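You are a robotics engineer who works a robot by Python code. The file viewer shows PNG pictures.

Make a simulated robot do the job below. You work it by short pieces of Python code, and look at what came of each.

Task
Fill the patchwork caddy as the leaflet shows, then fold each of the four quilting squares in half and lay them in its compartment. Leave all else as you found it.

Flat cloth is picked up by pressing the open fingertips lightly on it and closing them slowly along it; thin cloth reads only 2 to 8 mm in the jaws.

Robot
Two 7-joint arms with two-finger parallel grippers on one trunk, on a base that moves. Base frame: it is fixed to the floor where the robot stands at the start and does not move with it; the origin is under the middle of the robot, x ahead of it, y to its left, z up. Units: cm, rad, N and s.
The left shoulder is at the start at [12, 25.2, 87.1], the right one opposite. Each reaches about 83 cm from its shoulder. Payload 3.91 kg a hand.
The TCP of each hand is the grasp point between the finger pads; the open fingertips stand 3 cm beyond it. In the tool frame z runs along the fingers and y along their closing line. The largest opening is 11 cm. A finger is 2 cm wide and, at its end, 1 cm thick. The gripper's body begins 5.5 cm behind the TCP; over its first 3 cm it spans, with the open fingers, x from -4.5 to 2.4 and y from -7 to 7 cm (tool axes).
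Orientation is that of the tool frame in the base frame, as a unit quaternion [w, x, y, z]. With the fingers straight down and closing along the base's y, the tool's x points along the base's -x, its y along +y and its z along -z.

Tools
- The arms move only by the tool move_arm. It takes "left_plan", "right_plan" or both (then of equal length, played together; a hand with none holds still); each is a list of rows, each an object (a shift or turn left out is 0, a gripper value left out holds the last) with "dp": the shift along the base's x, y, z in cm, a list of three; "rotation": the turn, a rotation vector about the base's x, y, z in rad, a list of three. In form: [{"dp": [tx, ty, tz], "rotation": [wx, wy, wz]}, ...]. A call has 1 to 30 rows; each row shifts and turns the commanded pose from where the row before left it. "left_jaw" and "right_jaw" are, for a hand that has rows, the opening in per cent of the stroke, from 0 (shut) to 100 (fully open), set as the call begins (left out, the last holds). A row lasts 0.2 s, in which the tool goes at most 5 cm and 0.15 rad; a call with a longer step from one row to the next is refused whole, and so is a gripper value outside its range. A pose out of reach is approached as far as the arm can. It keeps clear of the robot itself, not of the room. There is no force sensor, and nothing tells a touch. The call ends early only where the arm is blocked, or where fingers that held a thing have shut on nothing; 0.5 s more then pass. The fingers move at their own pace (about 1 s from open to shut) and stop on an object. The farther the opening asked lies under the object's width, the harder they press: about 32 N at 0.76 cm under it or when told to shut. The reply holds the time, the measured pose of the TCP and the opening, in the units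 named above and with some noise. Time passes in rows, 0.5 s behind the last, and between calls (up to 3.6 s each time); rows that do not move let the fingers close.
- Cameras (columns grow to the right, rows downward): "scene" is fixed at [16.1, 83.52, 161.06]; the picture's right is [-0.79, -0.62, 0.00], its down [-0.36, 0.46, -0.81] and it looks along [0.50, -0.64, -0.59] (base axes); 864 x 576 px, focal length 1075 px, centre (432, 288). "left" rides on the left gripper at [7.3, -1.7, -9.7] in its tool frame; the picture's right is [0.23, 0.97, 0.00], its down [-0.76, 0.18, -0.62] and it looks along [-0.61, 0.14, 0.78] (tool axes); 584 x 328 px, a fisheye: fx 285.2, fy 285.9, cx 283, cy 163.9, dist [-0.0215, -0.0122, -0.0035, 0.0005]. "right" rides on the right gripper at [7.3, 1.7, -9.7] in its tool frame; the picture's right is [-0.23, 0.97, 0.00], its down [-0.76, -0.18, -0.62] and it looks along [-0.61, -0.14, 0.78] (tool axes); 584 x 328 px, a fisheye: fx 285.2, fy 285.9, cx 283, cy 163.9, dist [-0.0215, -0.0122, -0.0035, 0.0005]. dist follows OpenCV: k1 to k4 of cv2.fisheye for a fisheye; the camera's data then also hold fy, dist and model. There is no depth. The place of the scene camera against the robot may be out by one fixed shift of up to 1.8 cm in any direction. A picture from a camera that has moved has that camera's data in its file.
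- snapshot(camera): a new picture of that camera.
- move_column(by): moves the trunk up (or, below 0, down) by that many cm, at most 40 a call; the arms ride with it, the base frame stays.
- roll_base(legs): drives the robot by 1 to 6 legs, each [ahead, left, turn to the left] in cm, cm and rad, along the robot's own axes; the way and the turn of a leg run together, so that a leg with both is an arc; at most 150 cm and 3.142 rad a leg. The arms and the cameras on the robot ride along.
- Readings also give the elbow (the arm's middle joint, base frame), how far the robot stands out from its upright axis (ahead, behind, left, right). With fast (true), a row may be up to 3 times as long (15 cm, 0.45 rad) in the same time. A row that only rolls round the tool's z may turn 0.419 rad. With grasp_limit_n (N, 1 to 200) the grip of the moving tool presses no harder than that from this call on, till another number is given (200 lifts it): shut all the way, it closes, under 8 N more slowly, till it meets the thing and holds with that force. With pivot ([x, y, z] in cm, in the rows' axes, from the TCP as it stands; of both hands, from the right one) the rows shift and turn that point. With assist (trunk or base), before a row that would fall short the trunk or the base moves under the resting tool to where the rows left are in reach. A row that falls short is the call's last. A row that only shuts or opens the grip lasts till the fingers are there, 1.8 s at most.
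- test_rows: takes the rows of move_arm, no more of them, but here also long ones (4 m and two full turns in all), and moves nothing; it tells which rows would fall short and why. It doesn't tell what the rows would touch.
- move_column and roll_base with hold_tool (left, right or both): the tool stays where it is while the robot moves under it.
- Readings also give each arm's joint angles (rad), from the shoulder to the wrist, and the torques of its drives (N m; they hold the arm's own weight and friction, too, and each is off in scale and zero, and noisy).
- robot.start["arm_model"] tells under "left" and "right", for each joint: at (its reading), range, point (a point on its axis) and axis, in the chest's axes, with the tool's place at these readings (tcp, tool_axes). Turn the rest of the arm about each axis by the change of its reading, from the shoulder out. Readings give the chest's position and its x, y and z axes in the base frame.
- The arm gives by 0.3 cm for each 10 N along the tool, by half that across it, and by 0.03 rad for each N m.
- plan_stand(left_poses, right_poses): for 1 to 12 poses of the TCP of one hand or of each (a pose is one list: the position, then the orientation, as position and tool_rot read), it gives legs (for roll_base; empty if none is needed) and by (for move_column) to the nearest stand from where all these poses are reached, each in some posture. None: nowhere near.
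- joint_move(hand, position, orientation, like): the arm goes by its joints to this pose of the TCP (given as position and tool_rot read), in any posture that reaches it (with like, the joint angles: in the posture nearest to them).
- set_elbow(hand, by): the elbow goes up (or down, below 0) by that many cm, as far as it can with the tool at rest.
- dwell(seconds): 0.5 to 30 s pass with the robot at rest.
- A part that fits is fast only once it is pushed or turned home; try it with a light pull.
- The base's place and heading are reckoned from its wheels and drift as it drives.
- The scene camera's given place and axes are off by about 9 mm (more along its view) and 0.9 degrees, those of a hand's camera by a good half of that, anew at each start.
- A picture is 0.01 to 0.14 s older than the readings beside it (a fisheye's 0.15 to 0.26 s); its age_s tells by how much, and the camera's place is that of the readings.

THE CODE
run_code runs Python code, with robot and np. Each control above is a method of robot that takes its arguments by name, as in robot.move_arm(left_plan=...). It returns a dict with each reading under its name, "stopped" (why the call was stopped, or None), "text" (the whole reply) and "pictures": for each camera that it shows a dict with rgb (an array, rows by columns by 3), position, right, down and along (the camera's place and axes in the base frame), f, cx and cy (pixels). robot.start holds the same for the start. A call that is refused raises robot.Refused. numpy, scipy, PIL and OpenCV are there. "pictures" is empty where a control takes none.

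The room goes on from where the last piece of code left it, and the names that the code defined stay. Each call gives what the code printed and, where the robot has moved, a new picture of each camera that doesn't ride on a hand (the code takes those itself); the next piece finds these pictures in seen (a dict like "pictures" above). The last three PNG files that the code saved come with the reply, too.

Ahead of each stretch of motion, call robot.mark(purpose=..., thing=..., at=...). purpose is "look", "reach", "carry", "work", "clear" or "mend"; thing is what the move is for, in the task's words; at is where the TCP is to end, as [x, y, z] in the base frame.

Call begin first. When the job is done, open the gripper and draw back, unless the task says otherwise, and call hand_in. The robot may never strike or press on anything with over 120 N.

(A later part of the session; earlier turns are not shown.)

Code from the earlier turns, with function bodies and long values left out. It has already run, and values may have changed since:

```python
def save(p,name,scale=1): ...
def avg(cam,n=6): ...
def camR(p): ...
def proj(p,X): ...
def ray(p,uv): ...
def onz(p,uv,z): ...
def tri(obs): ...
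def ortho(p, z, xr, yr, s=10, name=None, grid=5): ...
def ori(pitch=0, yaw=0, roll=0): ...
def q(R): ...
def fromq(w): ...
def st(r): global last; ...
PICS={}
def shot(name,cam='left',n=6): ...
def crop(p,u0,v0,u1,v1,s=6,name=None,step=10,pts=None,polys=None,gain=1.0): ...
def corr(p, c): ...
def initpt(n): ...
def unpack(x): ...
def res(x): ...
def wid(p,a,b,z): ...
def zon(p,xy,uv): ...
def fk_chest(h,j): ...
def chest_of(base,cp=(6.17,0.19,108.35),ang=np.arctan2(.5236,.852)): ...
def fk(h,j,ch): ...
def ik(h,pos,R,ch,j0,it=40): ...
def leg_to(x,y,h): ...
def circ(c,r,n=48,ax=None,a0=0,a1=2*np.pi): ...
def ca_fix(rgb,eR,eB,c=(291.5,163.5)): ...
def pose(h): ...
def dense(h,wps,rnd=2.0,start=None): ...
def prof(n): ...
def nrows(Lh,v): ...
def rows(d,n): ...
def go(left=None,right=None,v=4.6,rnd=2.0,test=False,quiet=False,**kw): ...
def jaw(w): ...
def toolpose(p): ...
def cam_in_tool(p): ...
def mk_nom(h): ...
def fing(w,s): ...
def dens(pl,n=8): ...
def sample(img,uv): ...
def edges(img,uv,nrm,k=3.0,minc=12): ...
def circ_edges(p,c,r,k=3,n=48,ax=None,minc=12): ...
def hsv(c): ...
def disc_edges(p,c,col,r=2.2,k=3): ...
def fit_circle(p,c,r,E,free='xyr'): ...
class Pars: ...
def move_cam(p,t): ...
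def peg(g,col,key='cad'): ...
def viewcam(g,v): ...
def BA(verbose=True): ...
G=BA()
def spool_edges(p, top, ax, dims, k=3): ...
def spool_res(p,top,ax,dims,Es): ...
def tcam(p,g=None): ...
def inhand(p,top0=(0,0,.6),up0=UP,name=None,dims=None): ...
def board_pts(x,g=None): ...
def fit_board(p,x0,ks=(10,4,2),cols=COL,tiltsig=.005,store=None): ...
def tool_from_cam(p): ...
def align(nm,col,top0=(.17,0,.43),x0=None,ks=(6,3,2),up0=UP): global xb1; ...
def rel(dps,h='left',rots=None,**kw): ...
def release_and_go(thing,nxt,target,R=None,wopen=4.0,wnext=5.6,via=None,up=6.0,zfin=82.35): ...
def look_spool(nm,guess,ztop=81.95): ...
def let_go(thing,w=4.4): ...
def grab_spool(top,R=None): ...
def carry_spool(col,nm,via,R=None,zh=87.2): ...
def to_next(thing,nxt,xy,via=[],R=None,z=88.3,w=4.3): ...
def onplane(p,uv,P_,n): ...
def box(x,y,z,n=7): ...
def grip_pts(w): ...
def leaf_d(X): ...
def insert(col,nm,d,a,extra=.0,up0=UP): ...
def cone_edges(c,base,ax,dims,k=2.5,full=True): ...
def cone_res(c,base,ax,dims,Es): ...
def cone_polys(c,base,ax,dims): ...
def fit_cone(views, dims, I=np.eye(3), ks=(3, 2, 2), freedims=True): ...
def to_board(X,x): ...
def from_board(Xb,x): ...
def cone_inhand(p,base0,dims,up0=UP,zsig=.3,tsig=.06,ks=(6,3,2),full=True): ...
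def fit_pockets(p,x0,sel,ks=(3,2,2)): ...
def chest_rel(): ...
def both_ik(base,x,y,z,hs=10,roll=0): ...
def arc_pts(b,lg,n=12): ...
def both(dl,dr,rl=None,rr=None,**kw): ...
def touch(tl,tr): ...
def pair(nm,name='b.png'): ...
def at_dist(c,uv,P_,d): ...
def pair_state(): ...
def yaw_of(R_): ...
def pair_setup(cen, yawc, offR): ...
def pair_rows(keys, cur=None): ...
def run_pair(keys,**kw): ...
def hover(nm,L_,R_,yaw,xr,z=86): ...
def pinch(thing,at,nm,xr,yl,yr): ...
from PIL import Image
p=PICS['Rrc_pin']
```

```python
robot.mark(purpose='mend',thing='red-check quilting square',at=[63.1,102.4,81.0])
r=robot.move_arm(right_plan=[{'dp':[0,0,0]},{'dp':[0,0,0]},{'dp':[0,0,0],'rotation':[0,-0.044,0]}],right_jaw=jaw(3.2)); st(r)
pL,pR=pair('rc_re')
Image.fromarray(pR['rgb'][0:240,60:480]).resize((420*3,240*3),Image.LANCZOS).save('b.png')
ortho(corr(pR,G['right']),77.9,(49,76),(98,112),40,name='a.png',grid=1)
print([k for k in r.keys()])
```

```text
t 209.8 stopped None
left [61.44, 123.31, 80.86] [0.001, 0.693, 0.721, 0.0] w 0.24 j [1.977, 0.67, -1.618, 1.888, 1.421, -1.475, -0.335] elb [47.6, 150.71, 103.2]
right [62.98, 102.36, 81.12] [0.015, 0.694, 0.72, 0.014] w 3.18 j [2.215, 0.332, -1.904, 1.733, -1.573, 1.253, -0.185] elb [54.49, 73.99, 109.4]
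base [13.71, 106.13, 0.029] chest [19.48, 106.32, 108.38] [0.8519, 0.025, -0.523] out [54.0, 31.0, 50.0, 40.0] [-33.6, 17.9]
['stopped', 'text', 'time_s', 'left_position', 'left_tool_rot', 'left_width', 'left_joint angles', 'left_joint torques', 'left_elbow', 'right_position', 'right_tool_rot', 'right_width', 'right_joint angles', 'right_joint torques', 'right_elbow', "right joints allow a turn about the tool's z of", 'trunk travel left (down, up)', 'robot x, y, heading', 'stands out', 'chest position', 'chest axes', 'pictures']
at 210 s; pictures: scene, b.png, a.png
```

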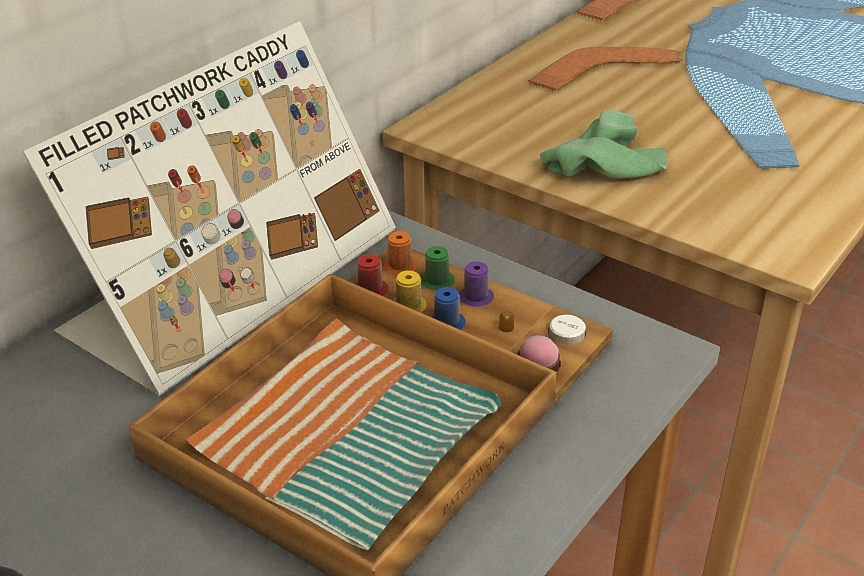

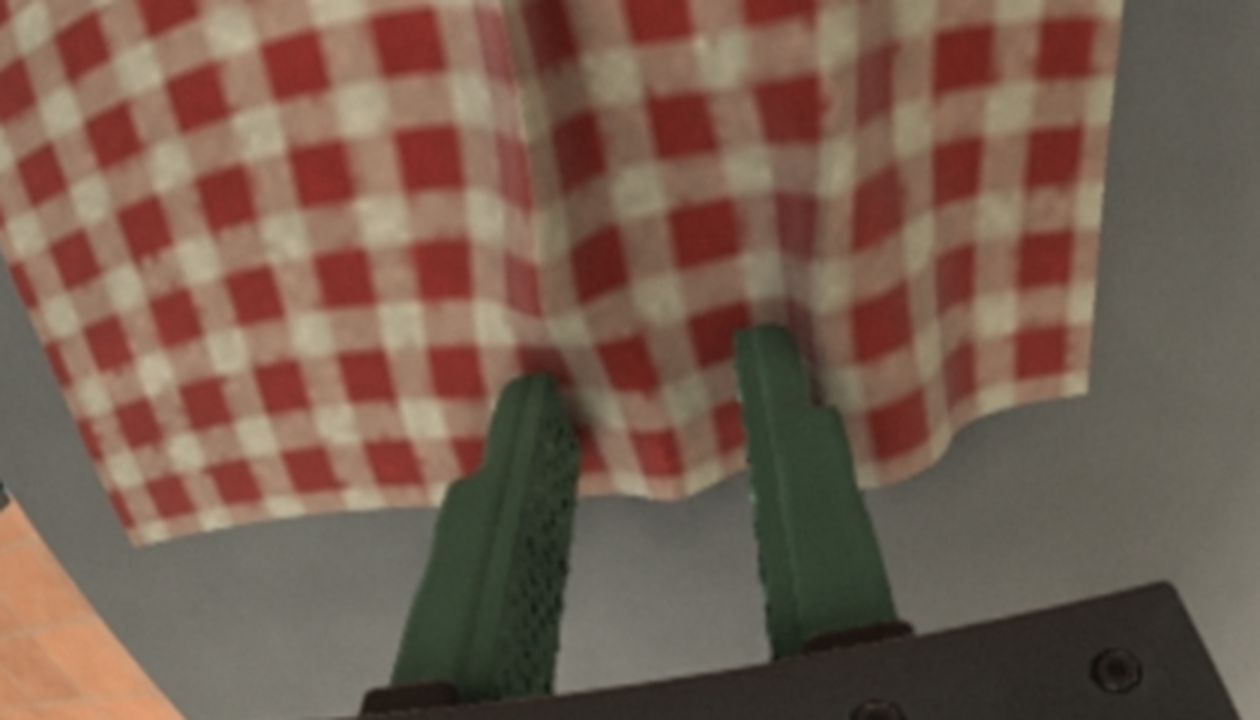

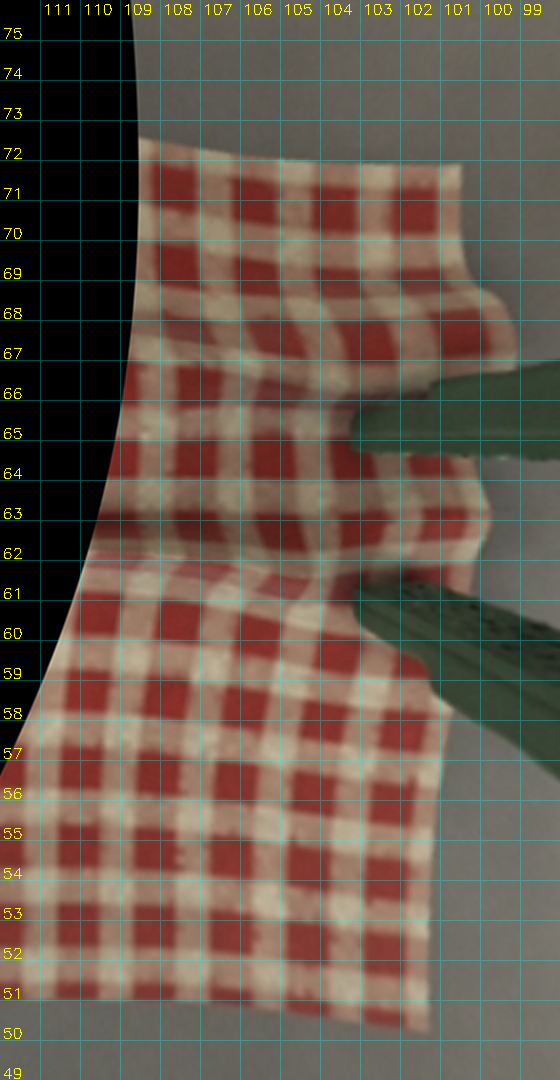

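```python
robot.mark(purpose='mend',thing='red-check quilting square',at=[62.3,102.4,81.0])
r=robot.move_arm(right_plan=[{'dp':[0,0,0.6]},{'dp':[-0.5,0,0.1],'rotation':[0,0.018,0]},{'dp':[-0.2,0,-0.3]},{'dp':[0,0,-0.45]}]); st(r)
print(r['right_joint torques'])
r=robot.move_arm(right_plan=[{'dp':[0,0,0]}],right_jaw=0,grasp_limit_n=7.5); st(r)
if r['right_width']>0.35:
    r=robot.dwell(seconds=0.6); st(r)
pL,pR=pair('rc_re2')
Image.fromarray(pR['rgb'][0:240,60:480]).resize((420*3,240*3),Image.LANCZOS).save('b.png')
ortho(corr(pR,G['right']),77.9,(49,76),(98,112),40,name='a.png',grid=1)
```

```text
t 210.9 stopped None
left [61.44, 123.31, 80.86] [0.001, 0.694, 0.72, -0.001] w 0.24 j [1.977, 0.67, -1.618, 1.888, 1.421, -1.475, -0.335] elb [47.6, 150.71, 103.2]
right [62.38, 102.35, 81.11] [0.011, 0.694, 0.72, 0.011] w 3.16 j [2.213, 0.339, -1.901, 1.752, -1.571, 1.255, -0.175] elb [54.5, 73.8, 109.3]
base [13.71, 106.13, 0.029] chest [19.49, 106.32, 108.38] [0.8519, 0.0251, -0.5231] out [54.0, 31.0, 50.0, 41.0] [-33.6, 17.9]
[14.62, -0.11, 6.96, -0.62, -0.17, -0.34, 0.0]
t 213.3 stopped None
left [61.44, 123.31, 80.86] [0.001, 0.694, 0.72, 0.0] w 0.24 j [1.977, 0.67, -1.618, 1.888, 1.421, -1.473, -0.335] elb [47.6, 150.71, 103.2]
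right [62.28, 102.4, 81.05] [0.007, 0.693, 0.72, 0.008] w 0.19 j [2.21, 0.337, -1.897, 1.745, -1.56, 1.258, -0.183] elb [54.51, 73.79, 109.18]
base [13.71, 106.13, 0.029] chest [19.47, 106.33, 108.37] [0.852, 0.025, -0.523] out [54.0, 31.0, 50.0, 41.0] [-33.6, 17.9]
at 213 s; pictures: scene, b.png, a.png
```

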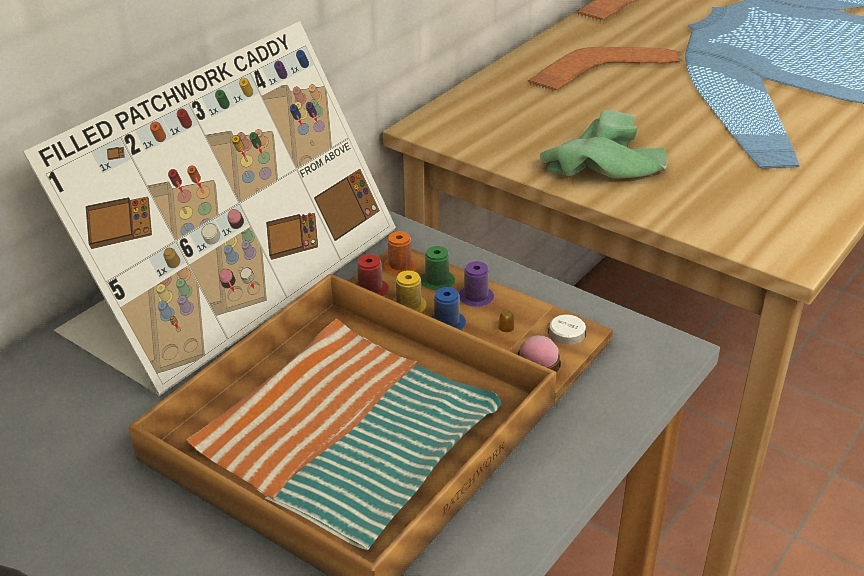

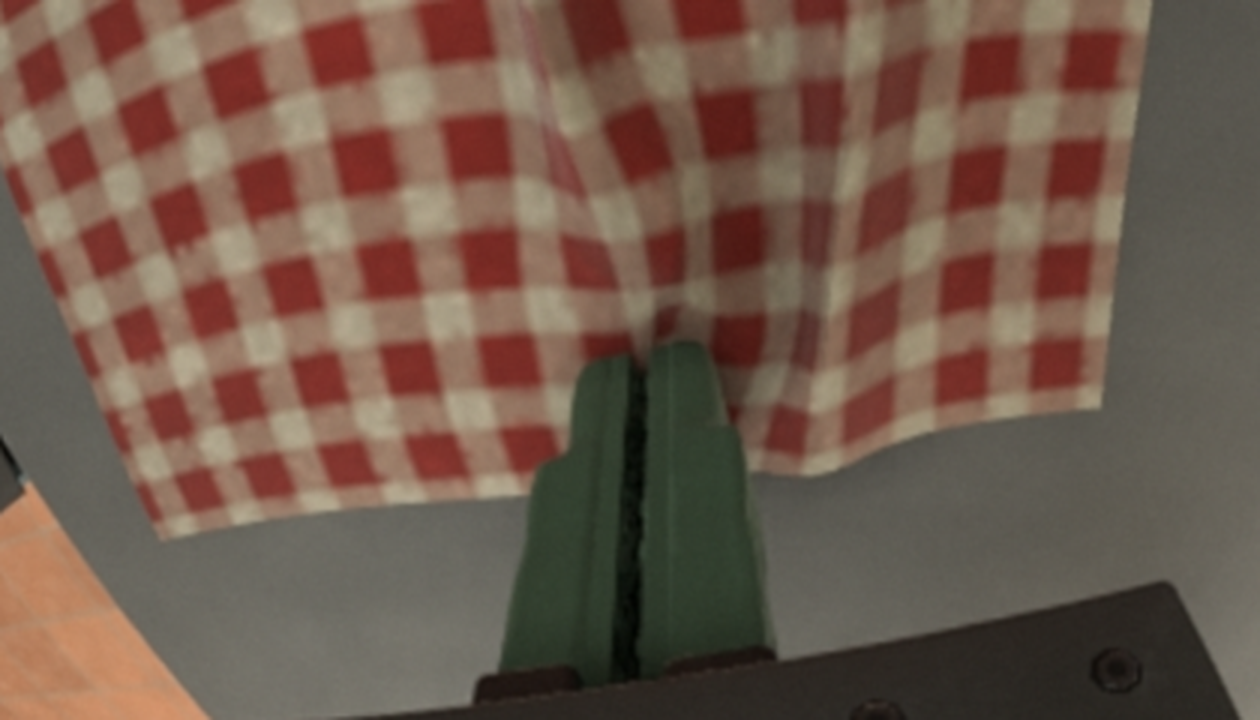

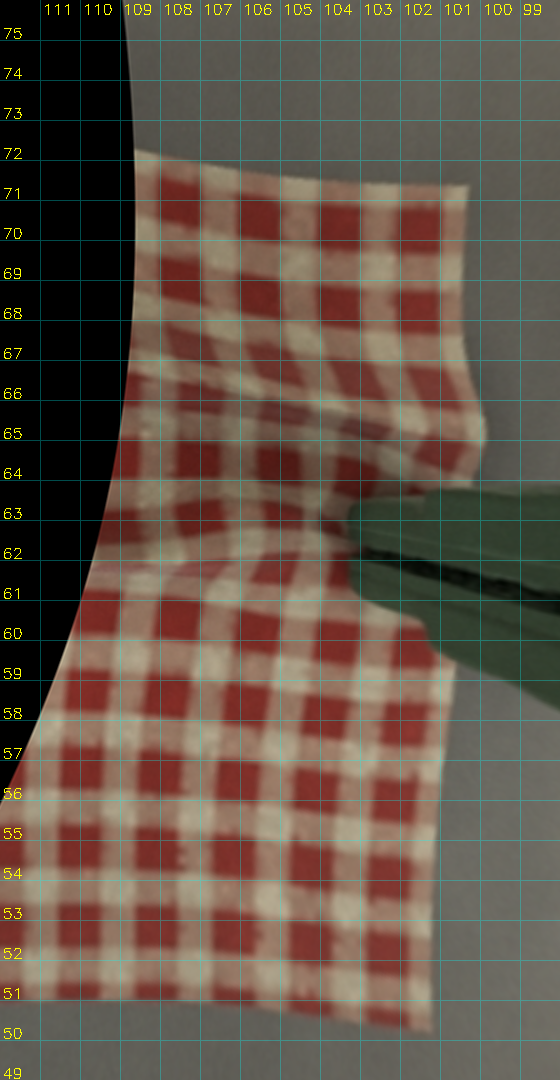

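```python
acc=[]
for i in range(4):
    s_=robot.snapshot(camera='right'); acc.append(s_['pictures']['right']['rgb'].astype(float)); print(s_.get('right_width'))
im=np.mean(acc,0)
def z(im): 
    a=np.clip((im[85:185,225:325]/255.)**0.7*255,0,255).astype(np.uint8)
    return Image.fromarray(a).resize((700,700),Image.BICUBIC)
W=Image.new('RGB',(1400,700)); W.paste(z(PICS['Rrc_pin']['rgb'].astype(float)),(0,0)); W.paste(z(im),(700,0)); W.save('b.png')
```

```text
None
None
None
None
at 213 s; pictures: b.png
```

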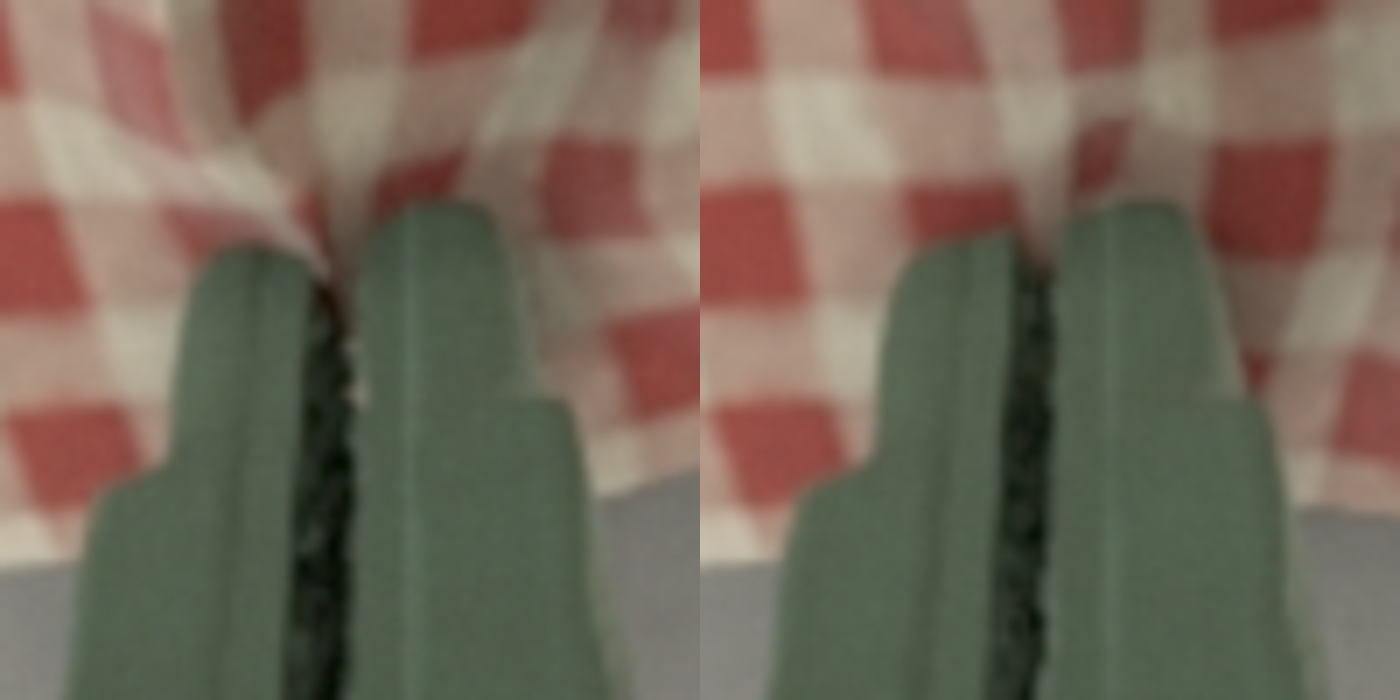

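```python
robot.mark(purpose='work',thing='red-check quilting square',at=[61.4,123.3,98.8])
d=[[0,0,z] for z in [0,.4,.9,1.1,.8]]
r=both(d,d,grasp_limit_n=20)
pL,pR=pair('rc_l1')
```

```text
t 214.8 stopped None
left [61.5, 123.36, 83.92] [0.002, 0.694, 0.72, -0.001] w 0.22 j [2.019, 0.679, -1.578, 1.908, 1.471, -1.525, -0.333] elb [47.62, 151.0, 104.49]
right [62.37, 102.36, 84.04] [0.009, 0.693, 0.721, 0.008] w 0.19 j [2.255, 0.349, -1.861, 1.763, -1.517, 1.307, -0.188] elb [54.29, 73.48, 110.79]
base [13.71, 106.13, 0.029] chest [19.56, 106.35, 108.38] [0.8517, 0.025, -0.5235] out [54.0, 31.0, 50.0, 41.0] [-33.6, 17.9]
torq [16.48, 0.82, 8.89, -0.57, -0.05, -0.33, -0.01] [17.3, 1.42, 8.39, -0.87, 0.1, 0.21, -0.05]
at 215 s; pictures: scene, b.png
```

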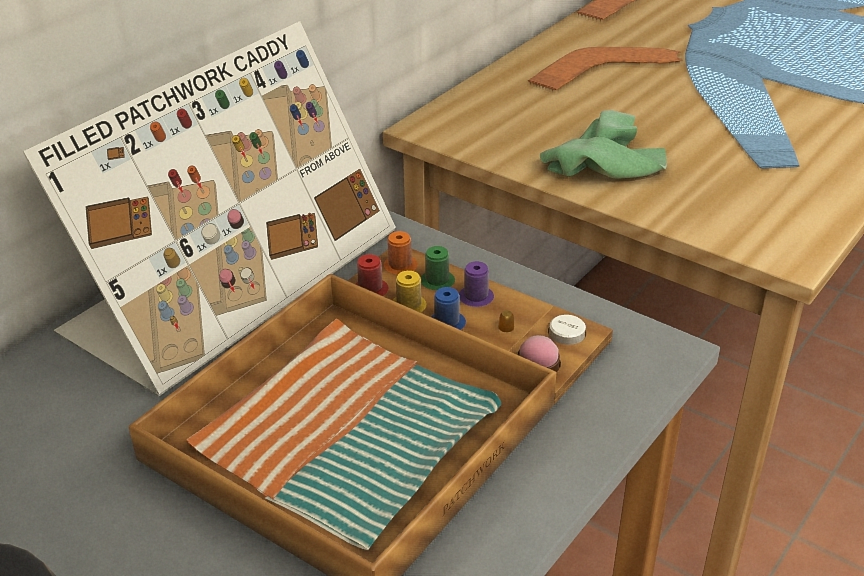

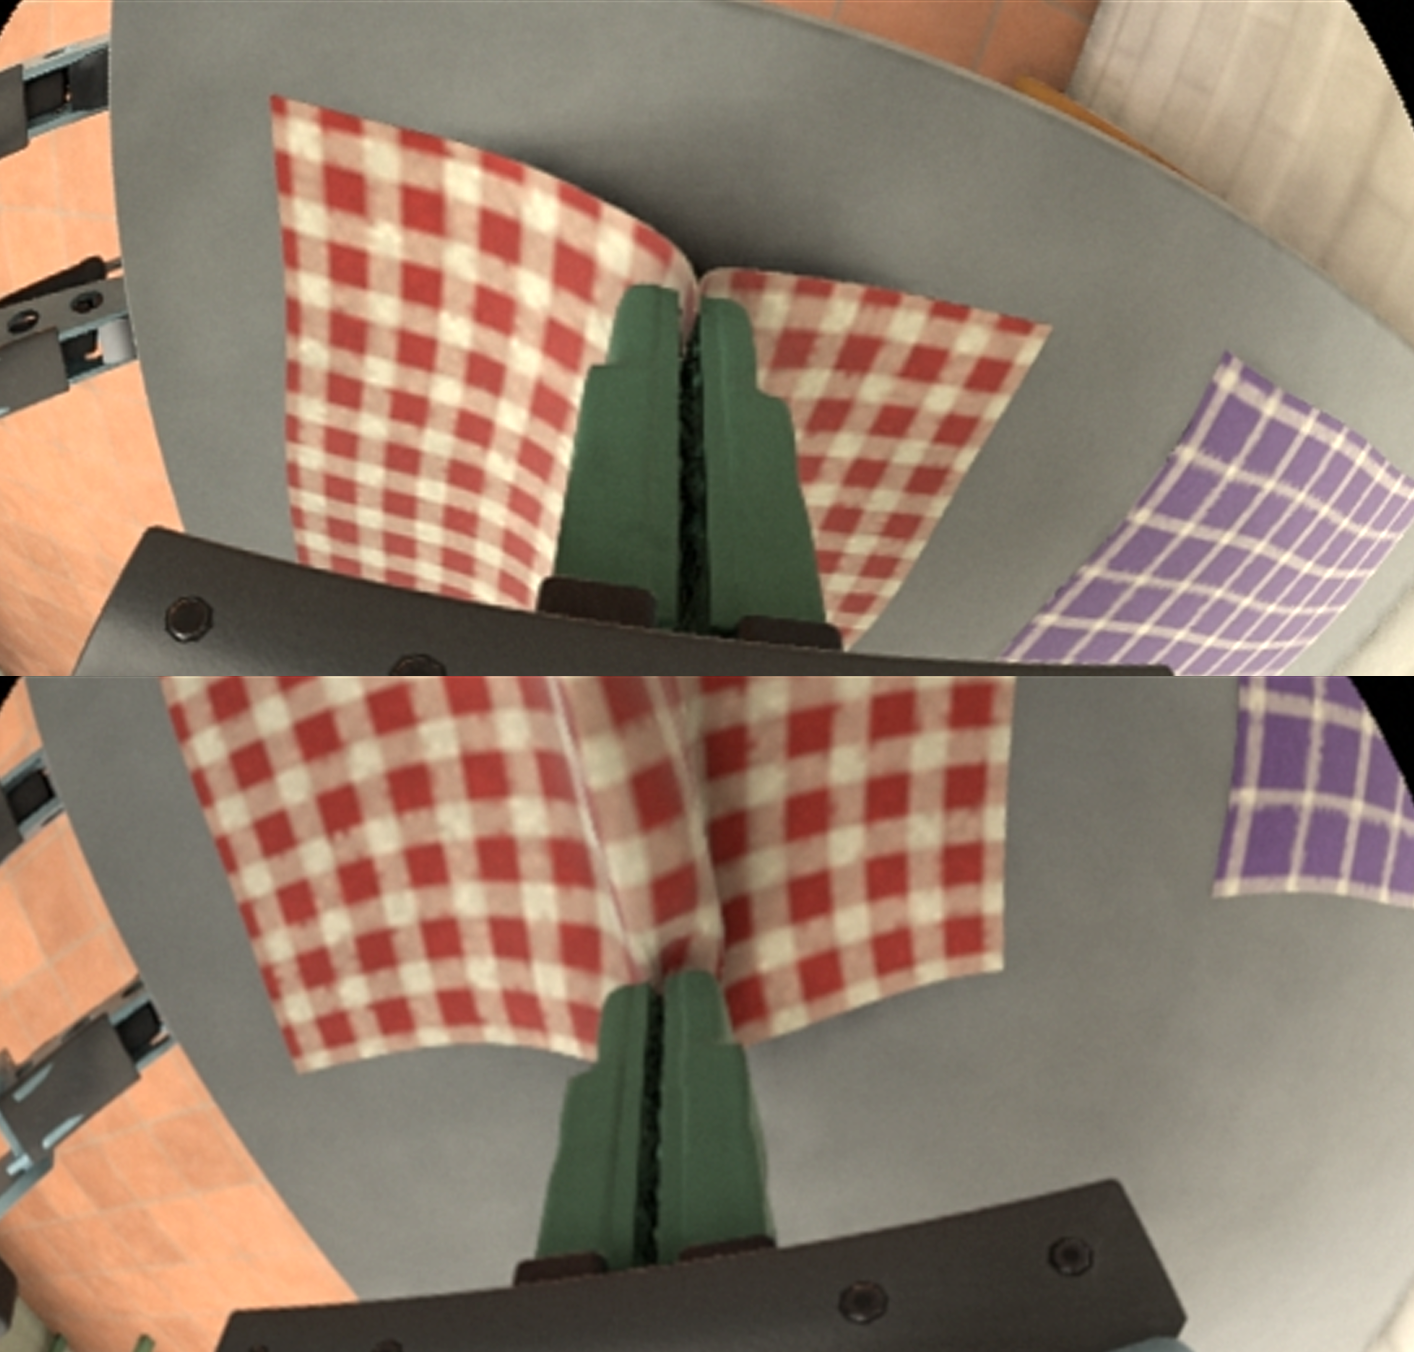

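```python
d=[[0,0,z] for z in [.7,1.5,2,2,2,2,2,1.7,1.3,.6]]
r=both(d,d)
pL,pR=pair('rc_l2')
```

```text
t 217.3 stopped None
left [61.51, 123.32, 99.69] [0.001, 0.693, 0.721, 0.001] w 0.22 j [2.299, 0.653, -1.442, 1.852, 1.772, -1.758, -0.337] elb [47.8, 150.18, 112.4]
right [62.35, 102.35, 99.81] [0.01, 0.695, 0.719, 0.008] w 0.19 j [2.508, 0.363, -1.698, 1.707, -1.239, 1.534, -0.26] elb [52.3, 73.09, 118.81]
base [13.71, 106.14, 0.029] chest [19.59, 106.34, 108.17] [0.8504, 0.025, -0.5255] out [54.0, 31.0, 50.0, 41.0] [-33.6, 17.9]
torq [16.55, 0.44, 8.91, -2.11, -0.08, -0.25, 0.07] [16.29, 0.91, 8.15, -2.54, -0.02, 0.18, 0.02]
at 218 s; pictures: scene, b.png
```

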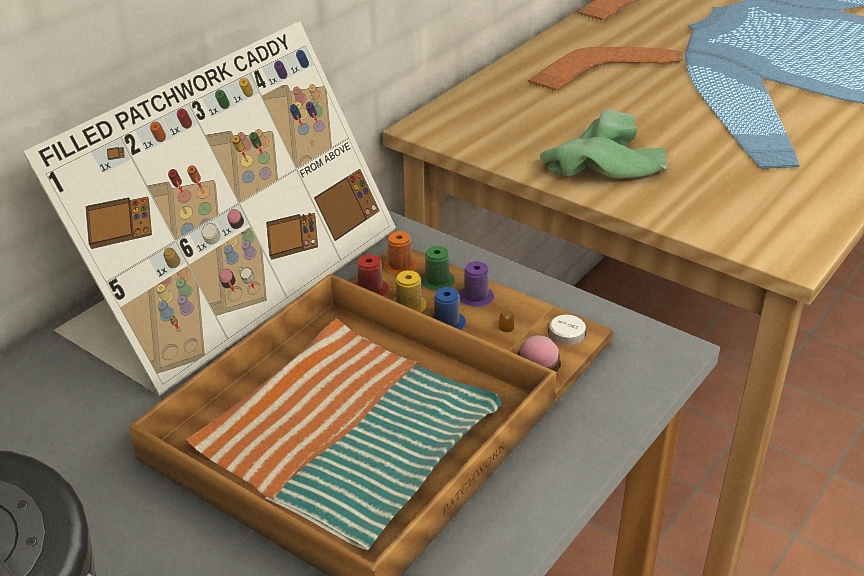

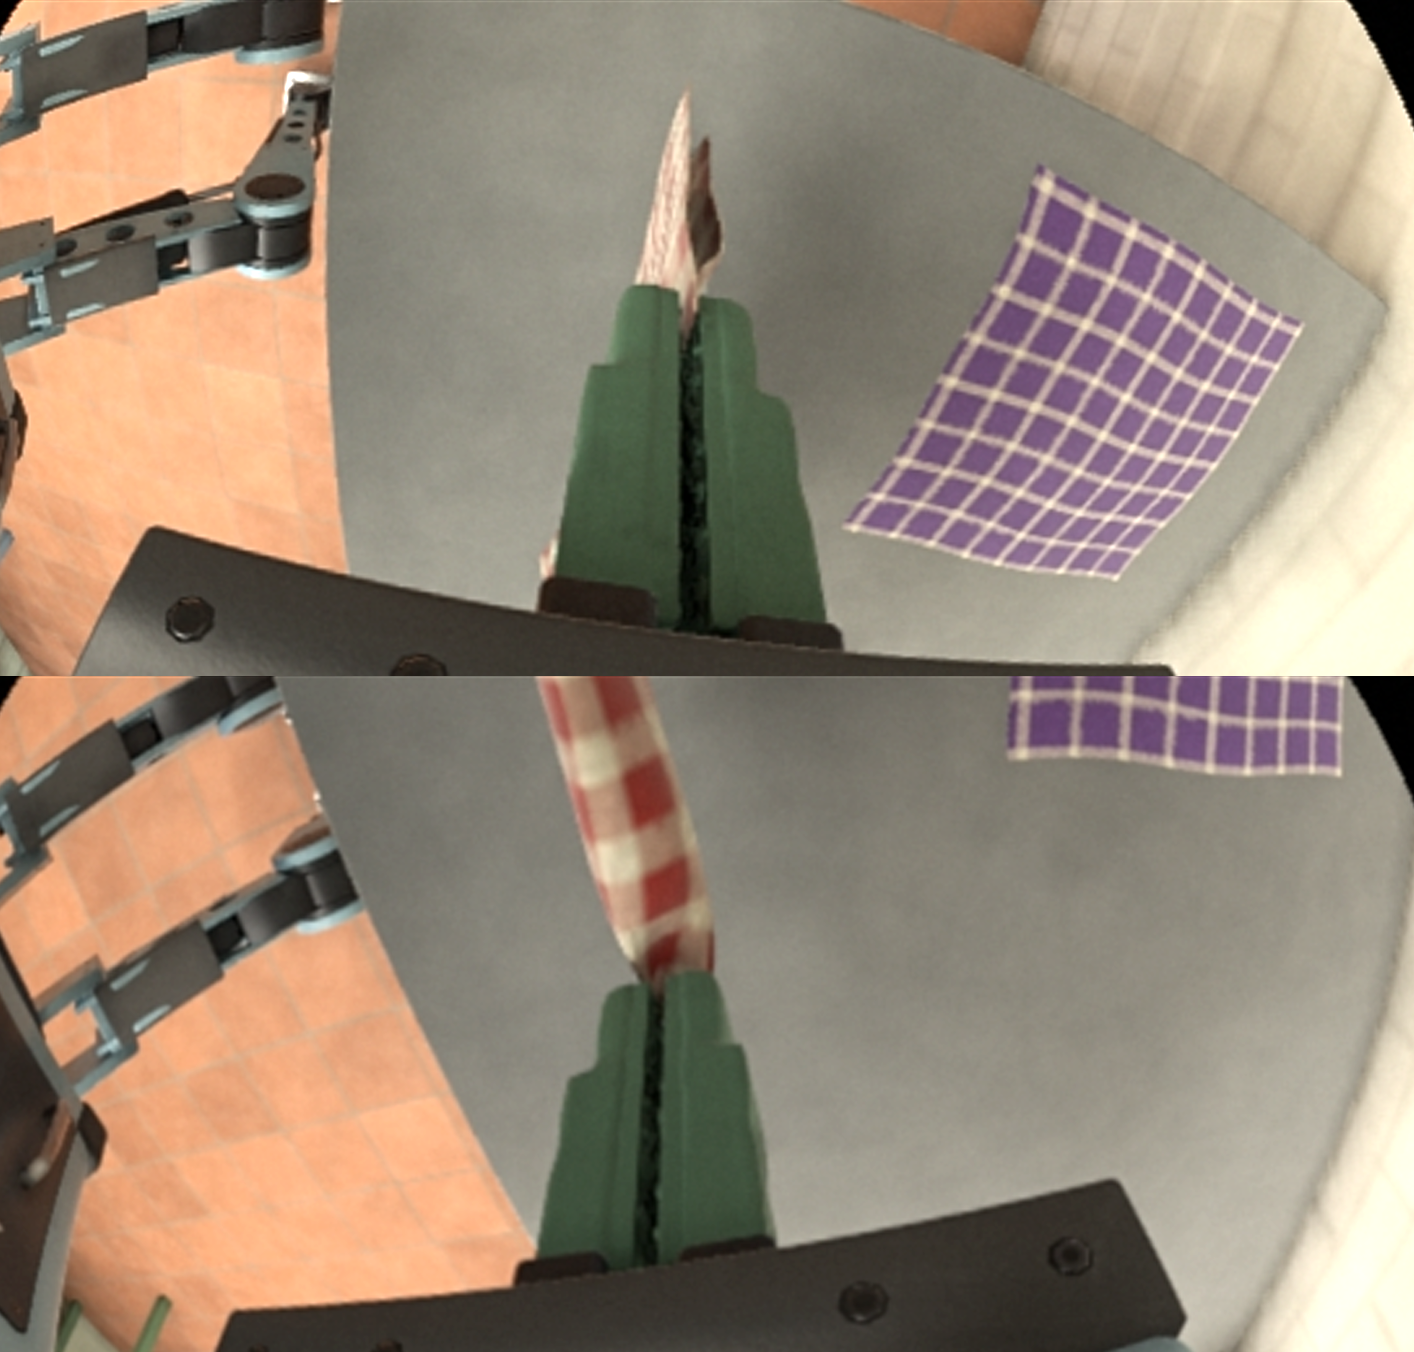

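```python
robot.mark(purpose='carry',thing='red-check quilting square',at=[83,35.8,100.3])
n=6
s=(1-np.cos(np.linspace(0,np.pi,n+1)))/2
d=[(np.array([8.3,-5.7,0.6])*(s[i+1]-s[i])).tolist() for i in range(n)]
r=both(d,d)
r=robot.roll_base(legs=[leg_to(26.5,26,0)]); st(r)
pL,pR=pair('rc_car')
ortho(corr(pL,G['left']),82.4,(52,96),(0,46),18,name='a.png',grid=2.5)
ortho(corr(pR,G['right']),82.4,(52,96),(0,46),18,name='c.png',grid=2.5)
```

```text
t 219.2 stopped None
left [69.82, 117.65, 100.32] [0.0, 0.693, 0.721, 0.001] w 0.22 j [2.29, 0.374, -1.452, 1.412, 1.696, -1.772, -0.501] elb [51.8, 141.92, 112.82]
right [70.63, 96.68, 100.42] [0.01, 0.694, 0.72, 0.011] w 0.19 j [2.463, 0.414, -1.707, 1.449, -1.29, 1.595, -0.557] elb [52.29, 71.4, 117.18]
base [13.71, 106.14, 0.029] chest [19.58, 106.34, 108.17] [0.8504, 0.025, -0.5255] out [62.0, 31.0, 42.0, 43.0] [-33.6, 17.9]
torq [19.11, 0.99, 8.29, -2.1, -0.21, -0.12, 0.09] [18.61, 1.29, 8.06, -1.97, -0.08, 0.18, -0.04]
t 227.0 stopped None
left [82.98, 34.5, 100.29] [0.0, 0.708, 0.706, 0.001] w 0.22 j [2.29, 0.374, -1.452, 1.412, 1.696, -1.772, -0.501] elb [65.89, 59.49, 112.8]
right [82.94, 13.55, 100.43] [0.01, 0.708, 0.706, 0.011] w 0.19 j [2.463, 0.414, -1.707, 1.45, -1.29, 1.595, -0.557] elb [63.6, -10.89, 117.31]
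base [26.57, 25.22, -0.015] chest [32.33, 25.24, 108.18] [0.8507, -0.0084, -0.5256] out [62.0, 31.0, 42.0, 43.0] [-33.5, 18.0]
at 227 s; pictures: scene, b.png, a.png, c.png
```

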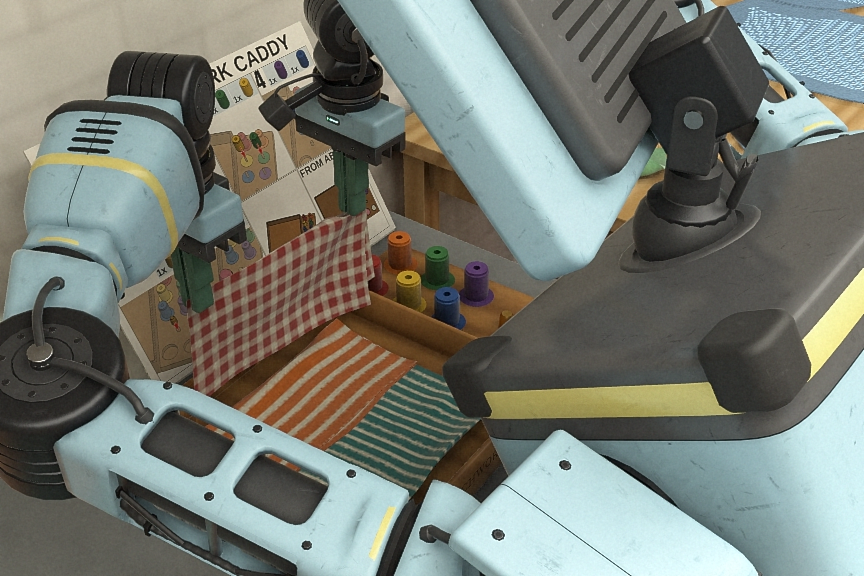

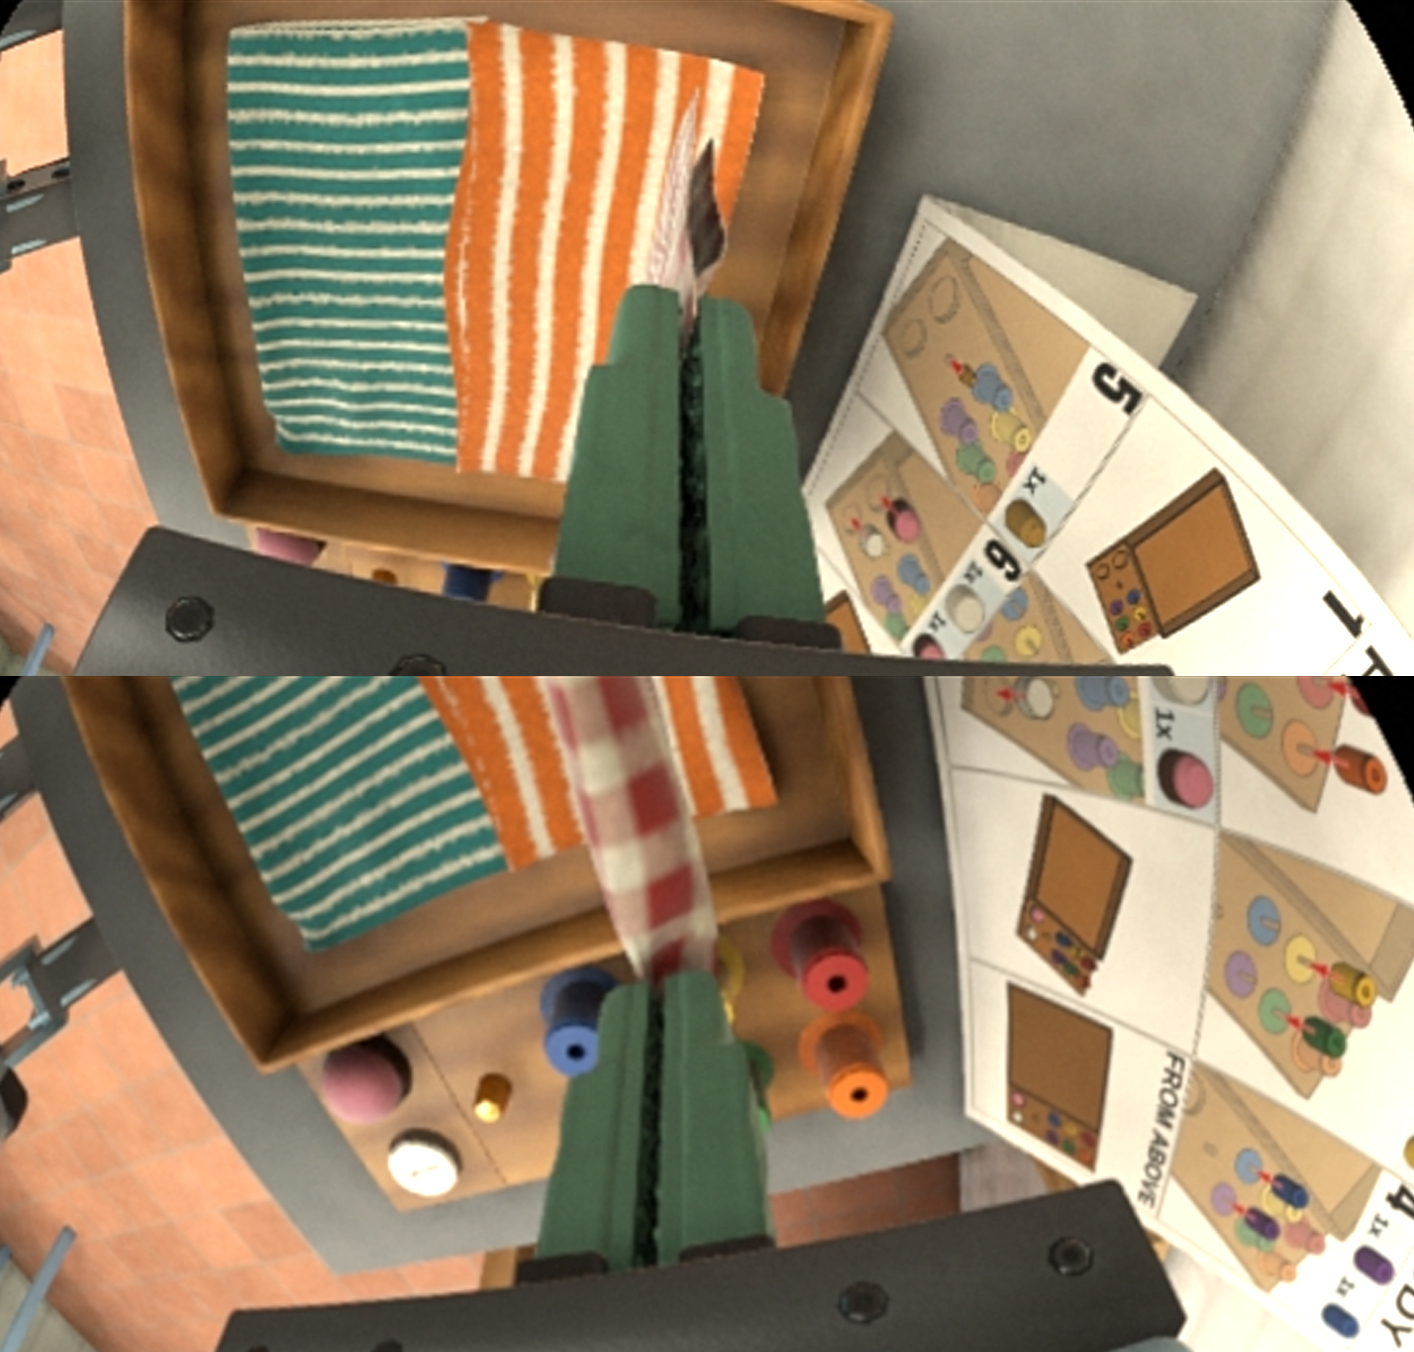

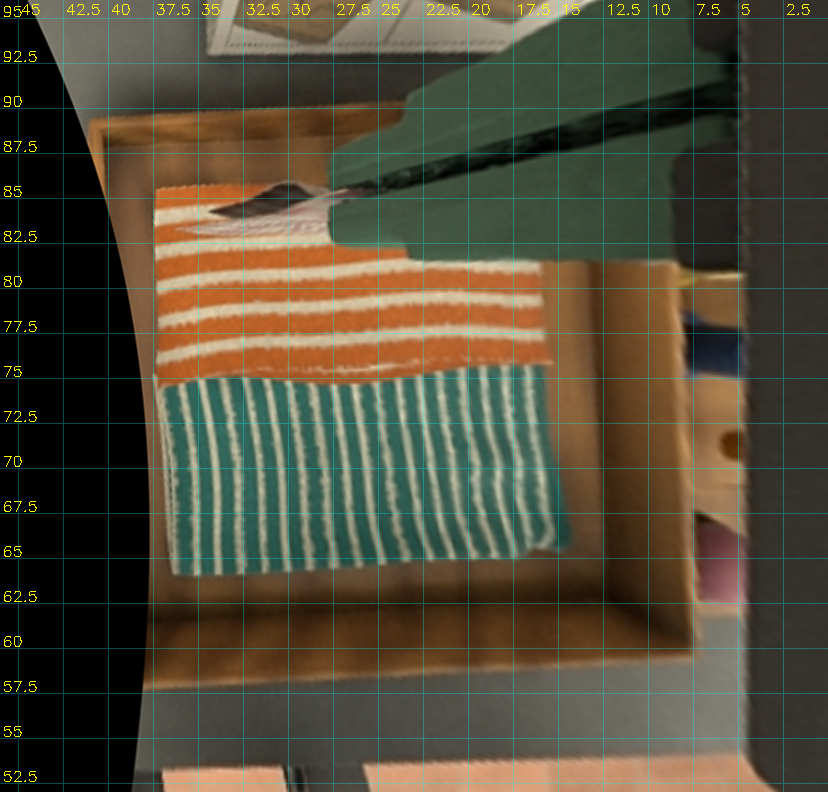

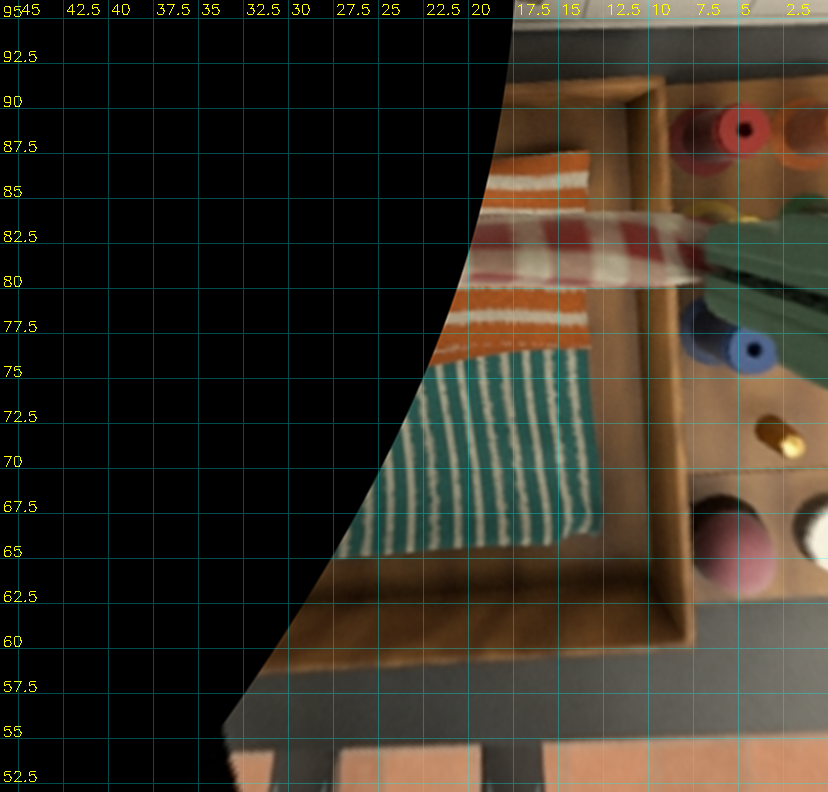

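```python
fn=pair_setup((74.4,24.2),3.0,np.array([.7,.2,0]))
robot.mark(purpose='carry',thing='red-check quilting square',at=[62.1,34.1,82.8])
r=run_pair([(fn(8.3,14.8,-3),3,False),(fn(6.5,11.0,-7),3,False),(fn(3,10.5,-8),3,False),(fn(-1,9.7,-10),3,False),(fn(-3.2,8.6,-12),3,False)])
pL,pR=pair('rc_mid')
```

```text
half spacing 10.580132831379325 line yaw -1.7742486303189082
15 every row is in reach
t 230.4 stopped None
left [69.95, 34.69, 89.91] [0.072, 0.685, 0.721, 0.073] w 0.22 j [2.159, 0.562, -1.56, 2.157, 1.405, -1.593, 0.084] elb [64.21, 65.41, 108.21]
right [71.83, 13.76, 89.92] [0.069, 0.684, 0.722, 0.076] w 0.19 j [2.384, 0.592, -1.813, 2.114, -1.641, 1.349, -0.11] elb [62.01, -16.3, 113.9]
base [26.57, 25.23, -0.015] chest [32.32, 25.33, 108.15] [0.8506, -0.0088, -0.5257] out [50.0, 31.0, 47.0, 48.0] [-33.5, 18.0]
at 231 s; pictures: scene, b.png
```

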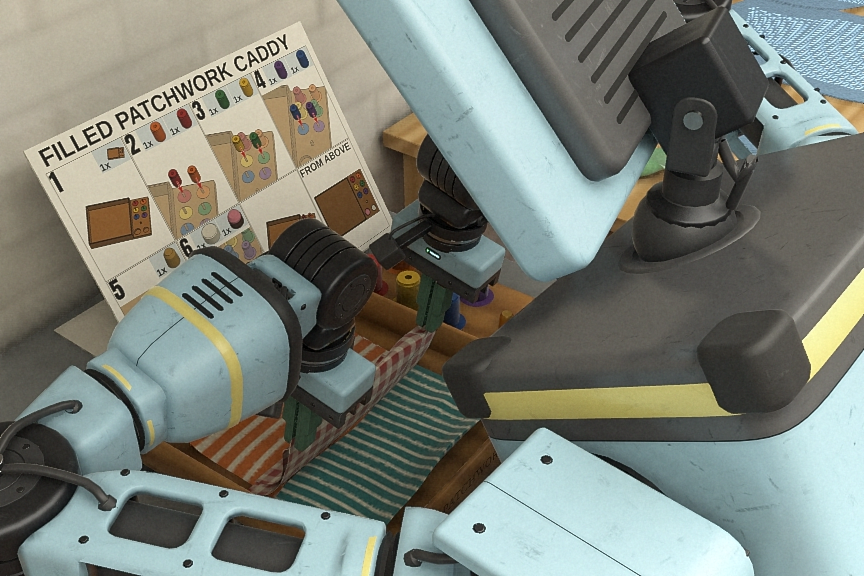

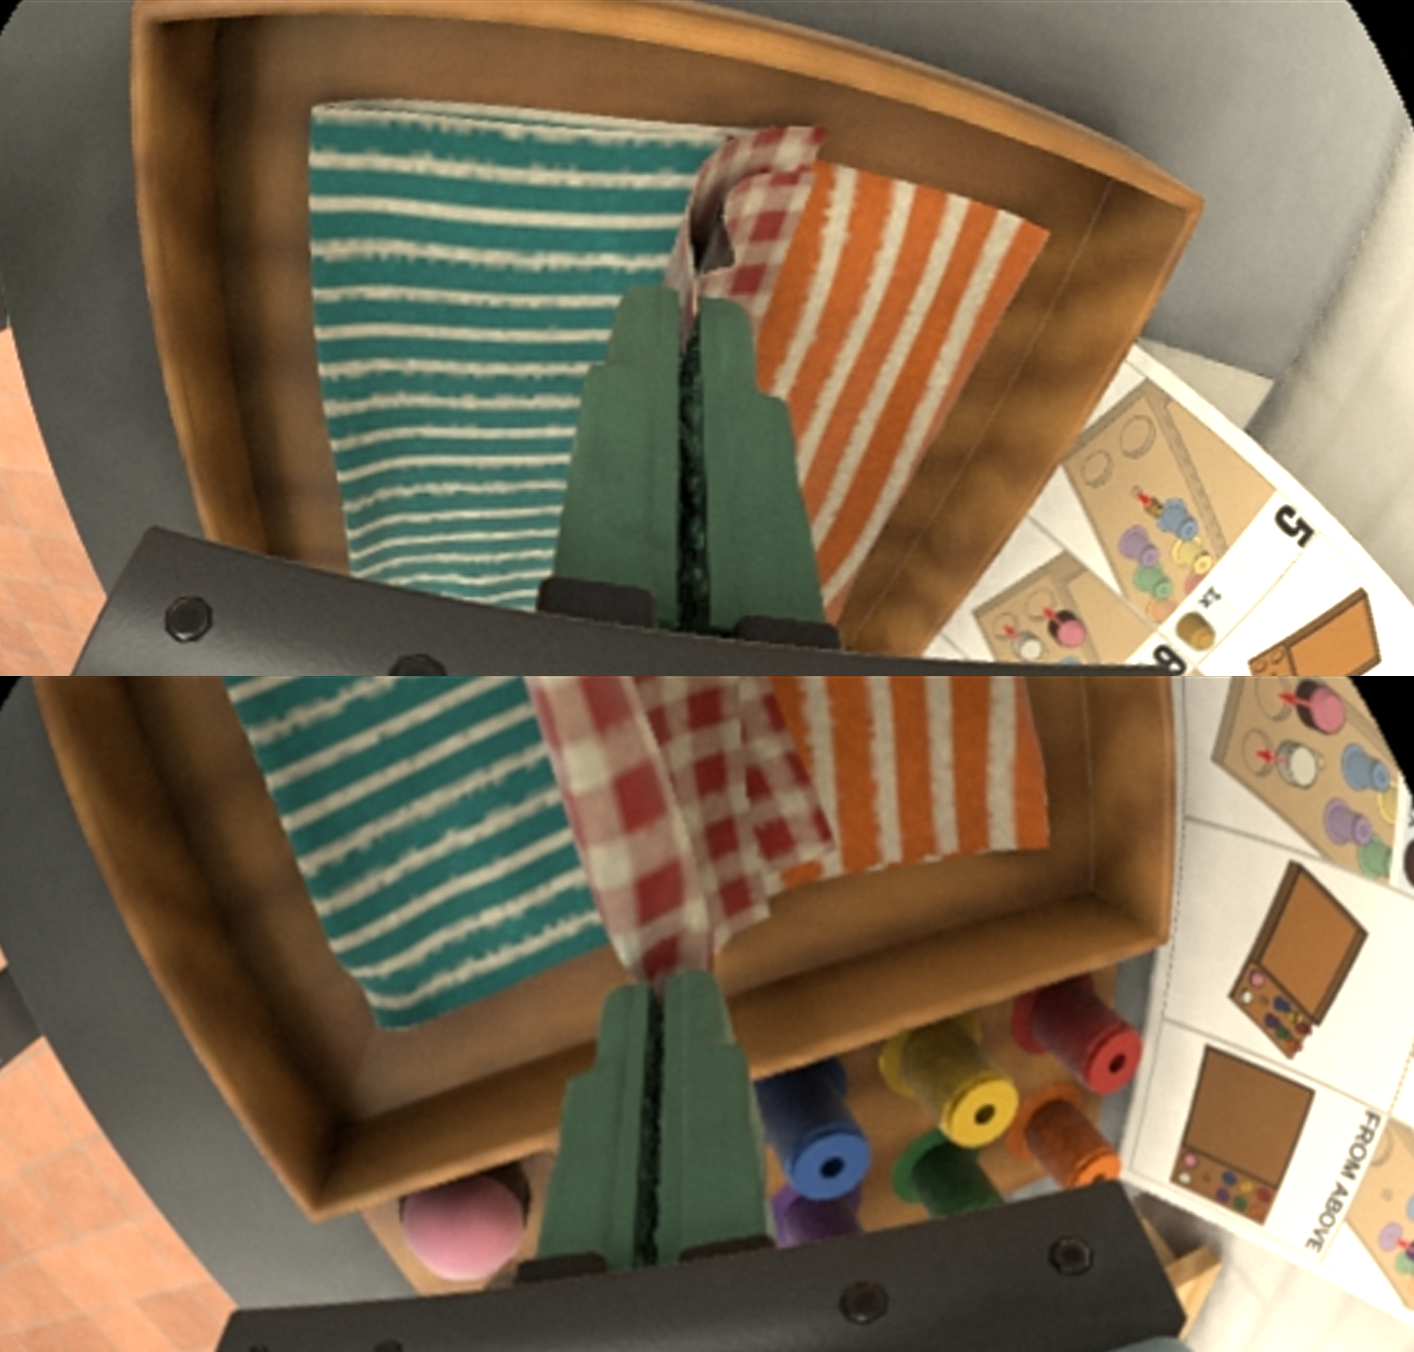

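```python
r=run_pair([(fn(-6.8,5.7,-16),4,False),(fn(-9.3,3.2,-19),3,False),(fn(-10.7,1.6,-20),3,False)])
pL,pR=pair('rc_down')
ortho(corr(pR,G['right']),79.1,(56,82),(6,26),36,name='a.png',grid=1)
```

```text
10 every row is in reach
t 233.0 stopped None
left [62.15, 34.11, 82.79] [0.121, 0.678, 0.714, 0.127] w 0.22 j [2.025, 0.482, -1.742, 2.435, 1.033, -1.656, 0.457] elb [65.08, 63.0, 103.5]
right [63.91, 13.21, 82.73] [0.12, 0.678, 0.714, 0.124] w 0.19 j [2.272, 0.571, -1.974, 2.44, -2.084, 1.37, 0.326] elb [62.99, -15.91, 110.31]
base [26.57, 25.23, -0.015] chest [32.32, 25.32, 108.13] [0.8505, -0.0088, -0.5258] out [45.0, 31.0, 45.0, 48.0] [-33.5, 18.0]
at 233 s; pictures: scene, b.png, a.png
```

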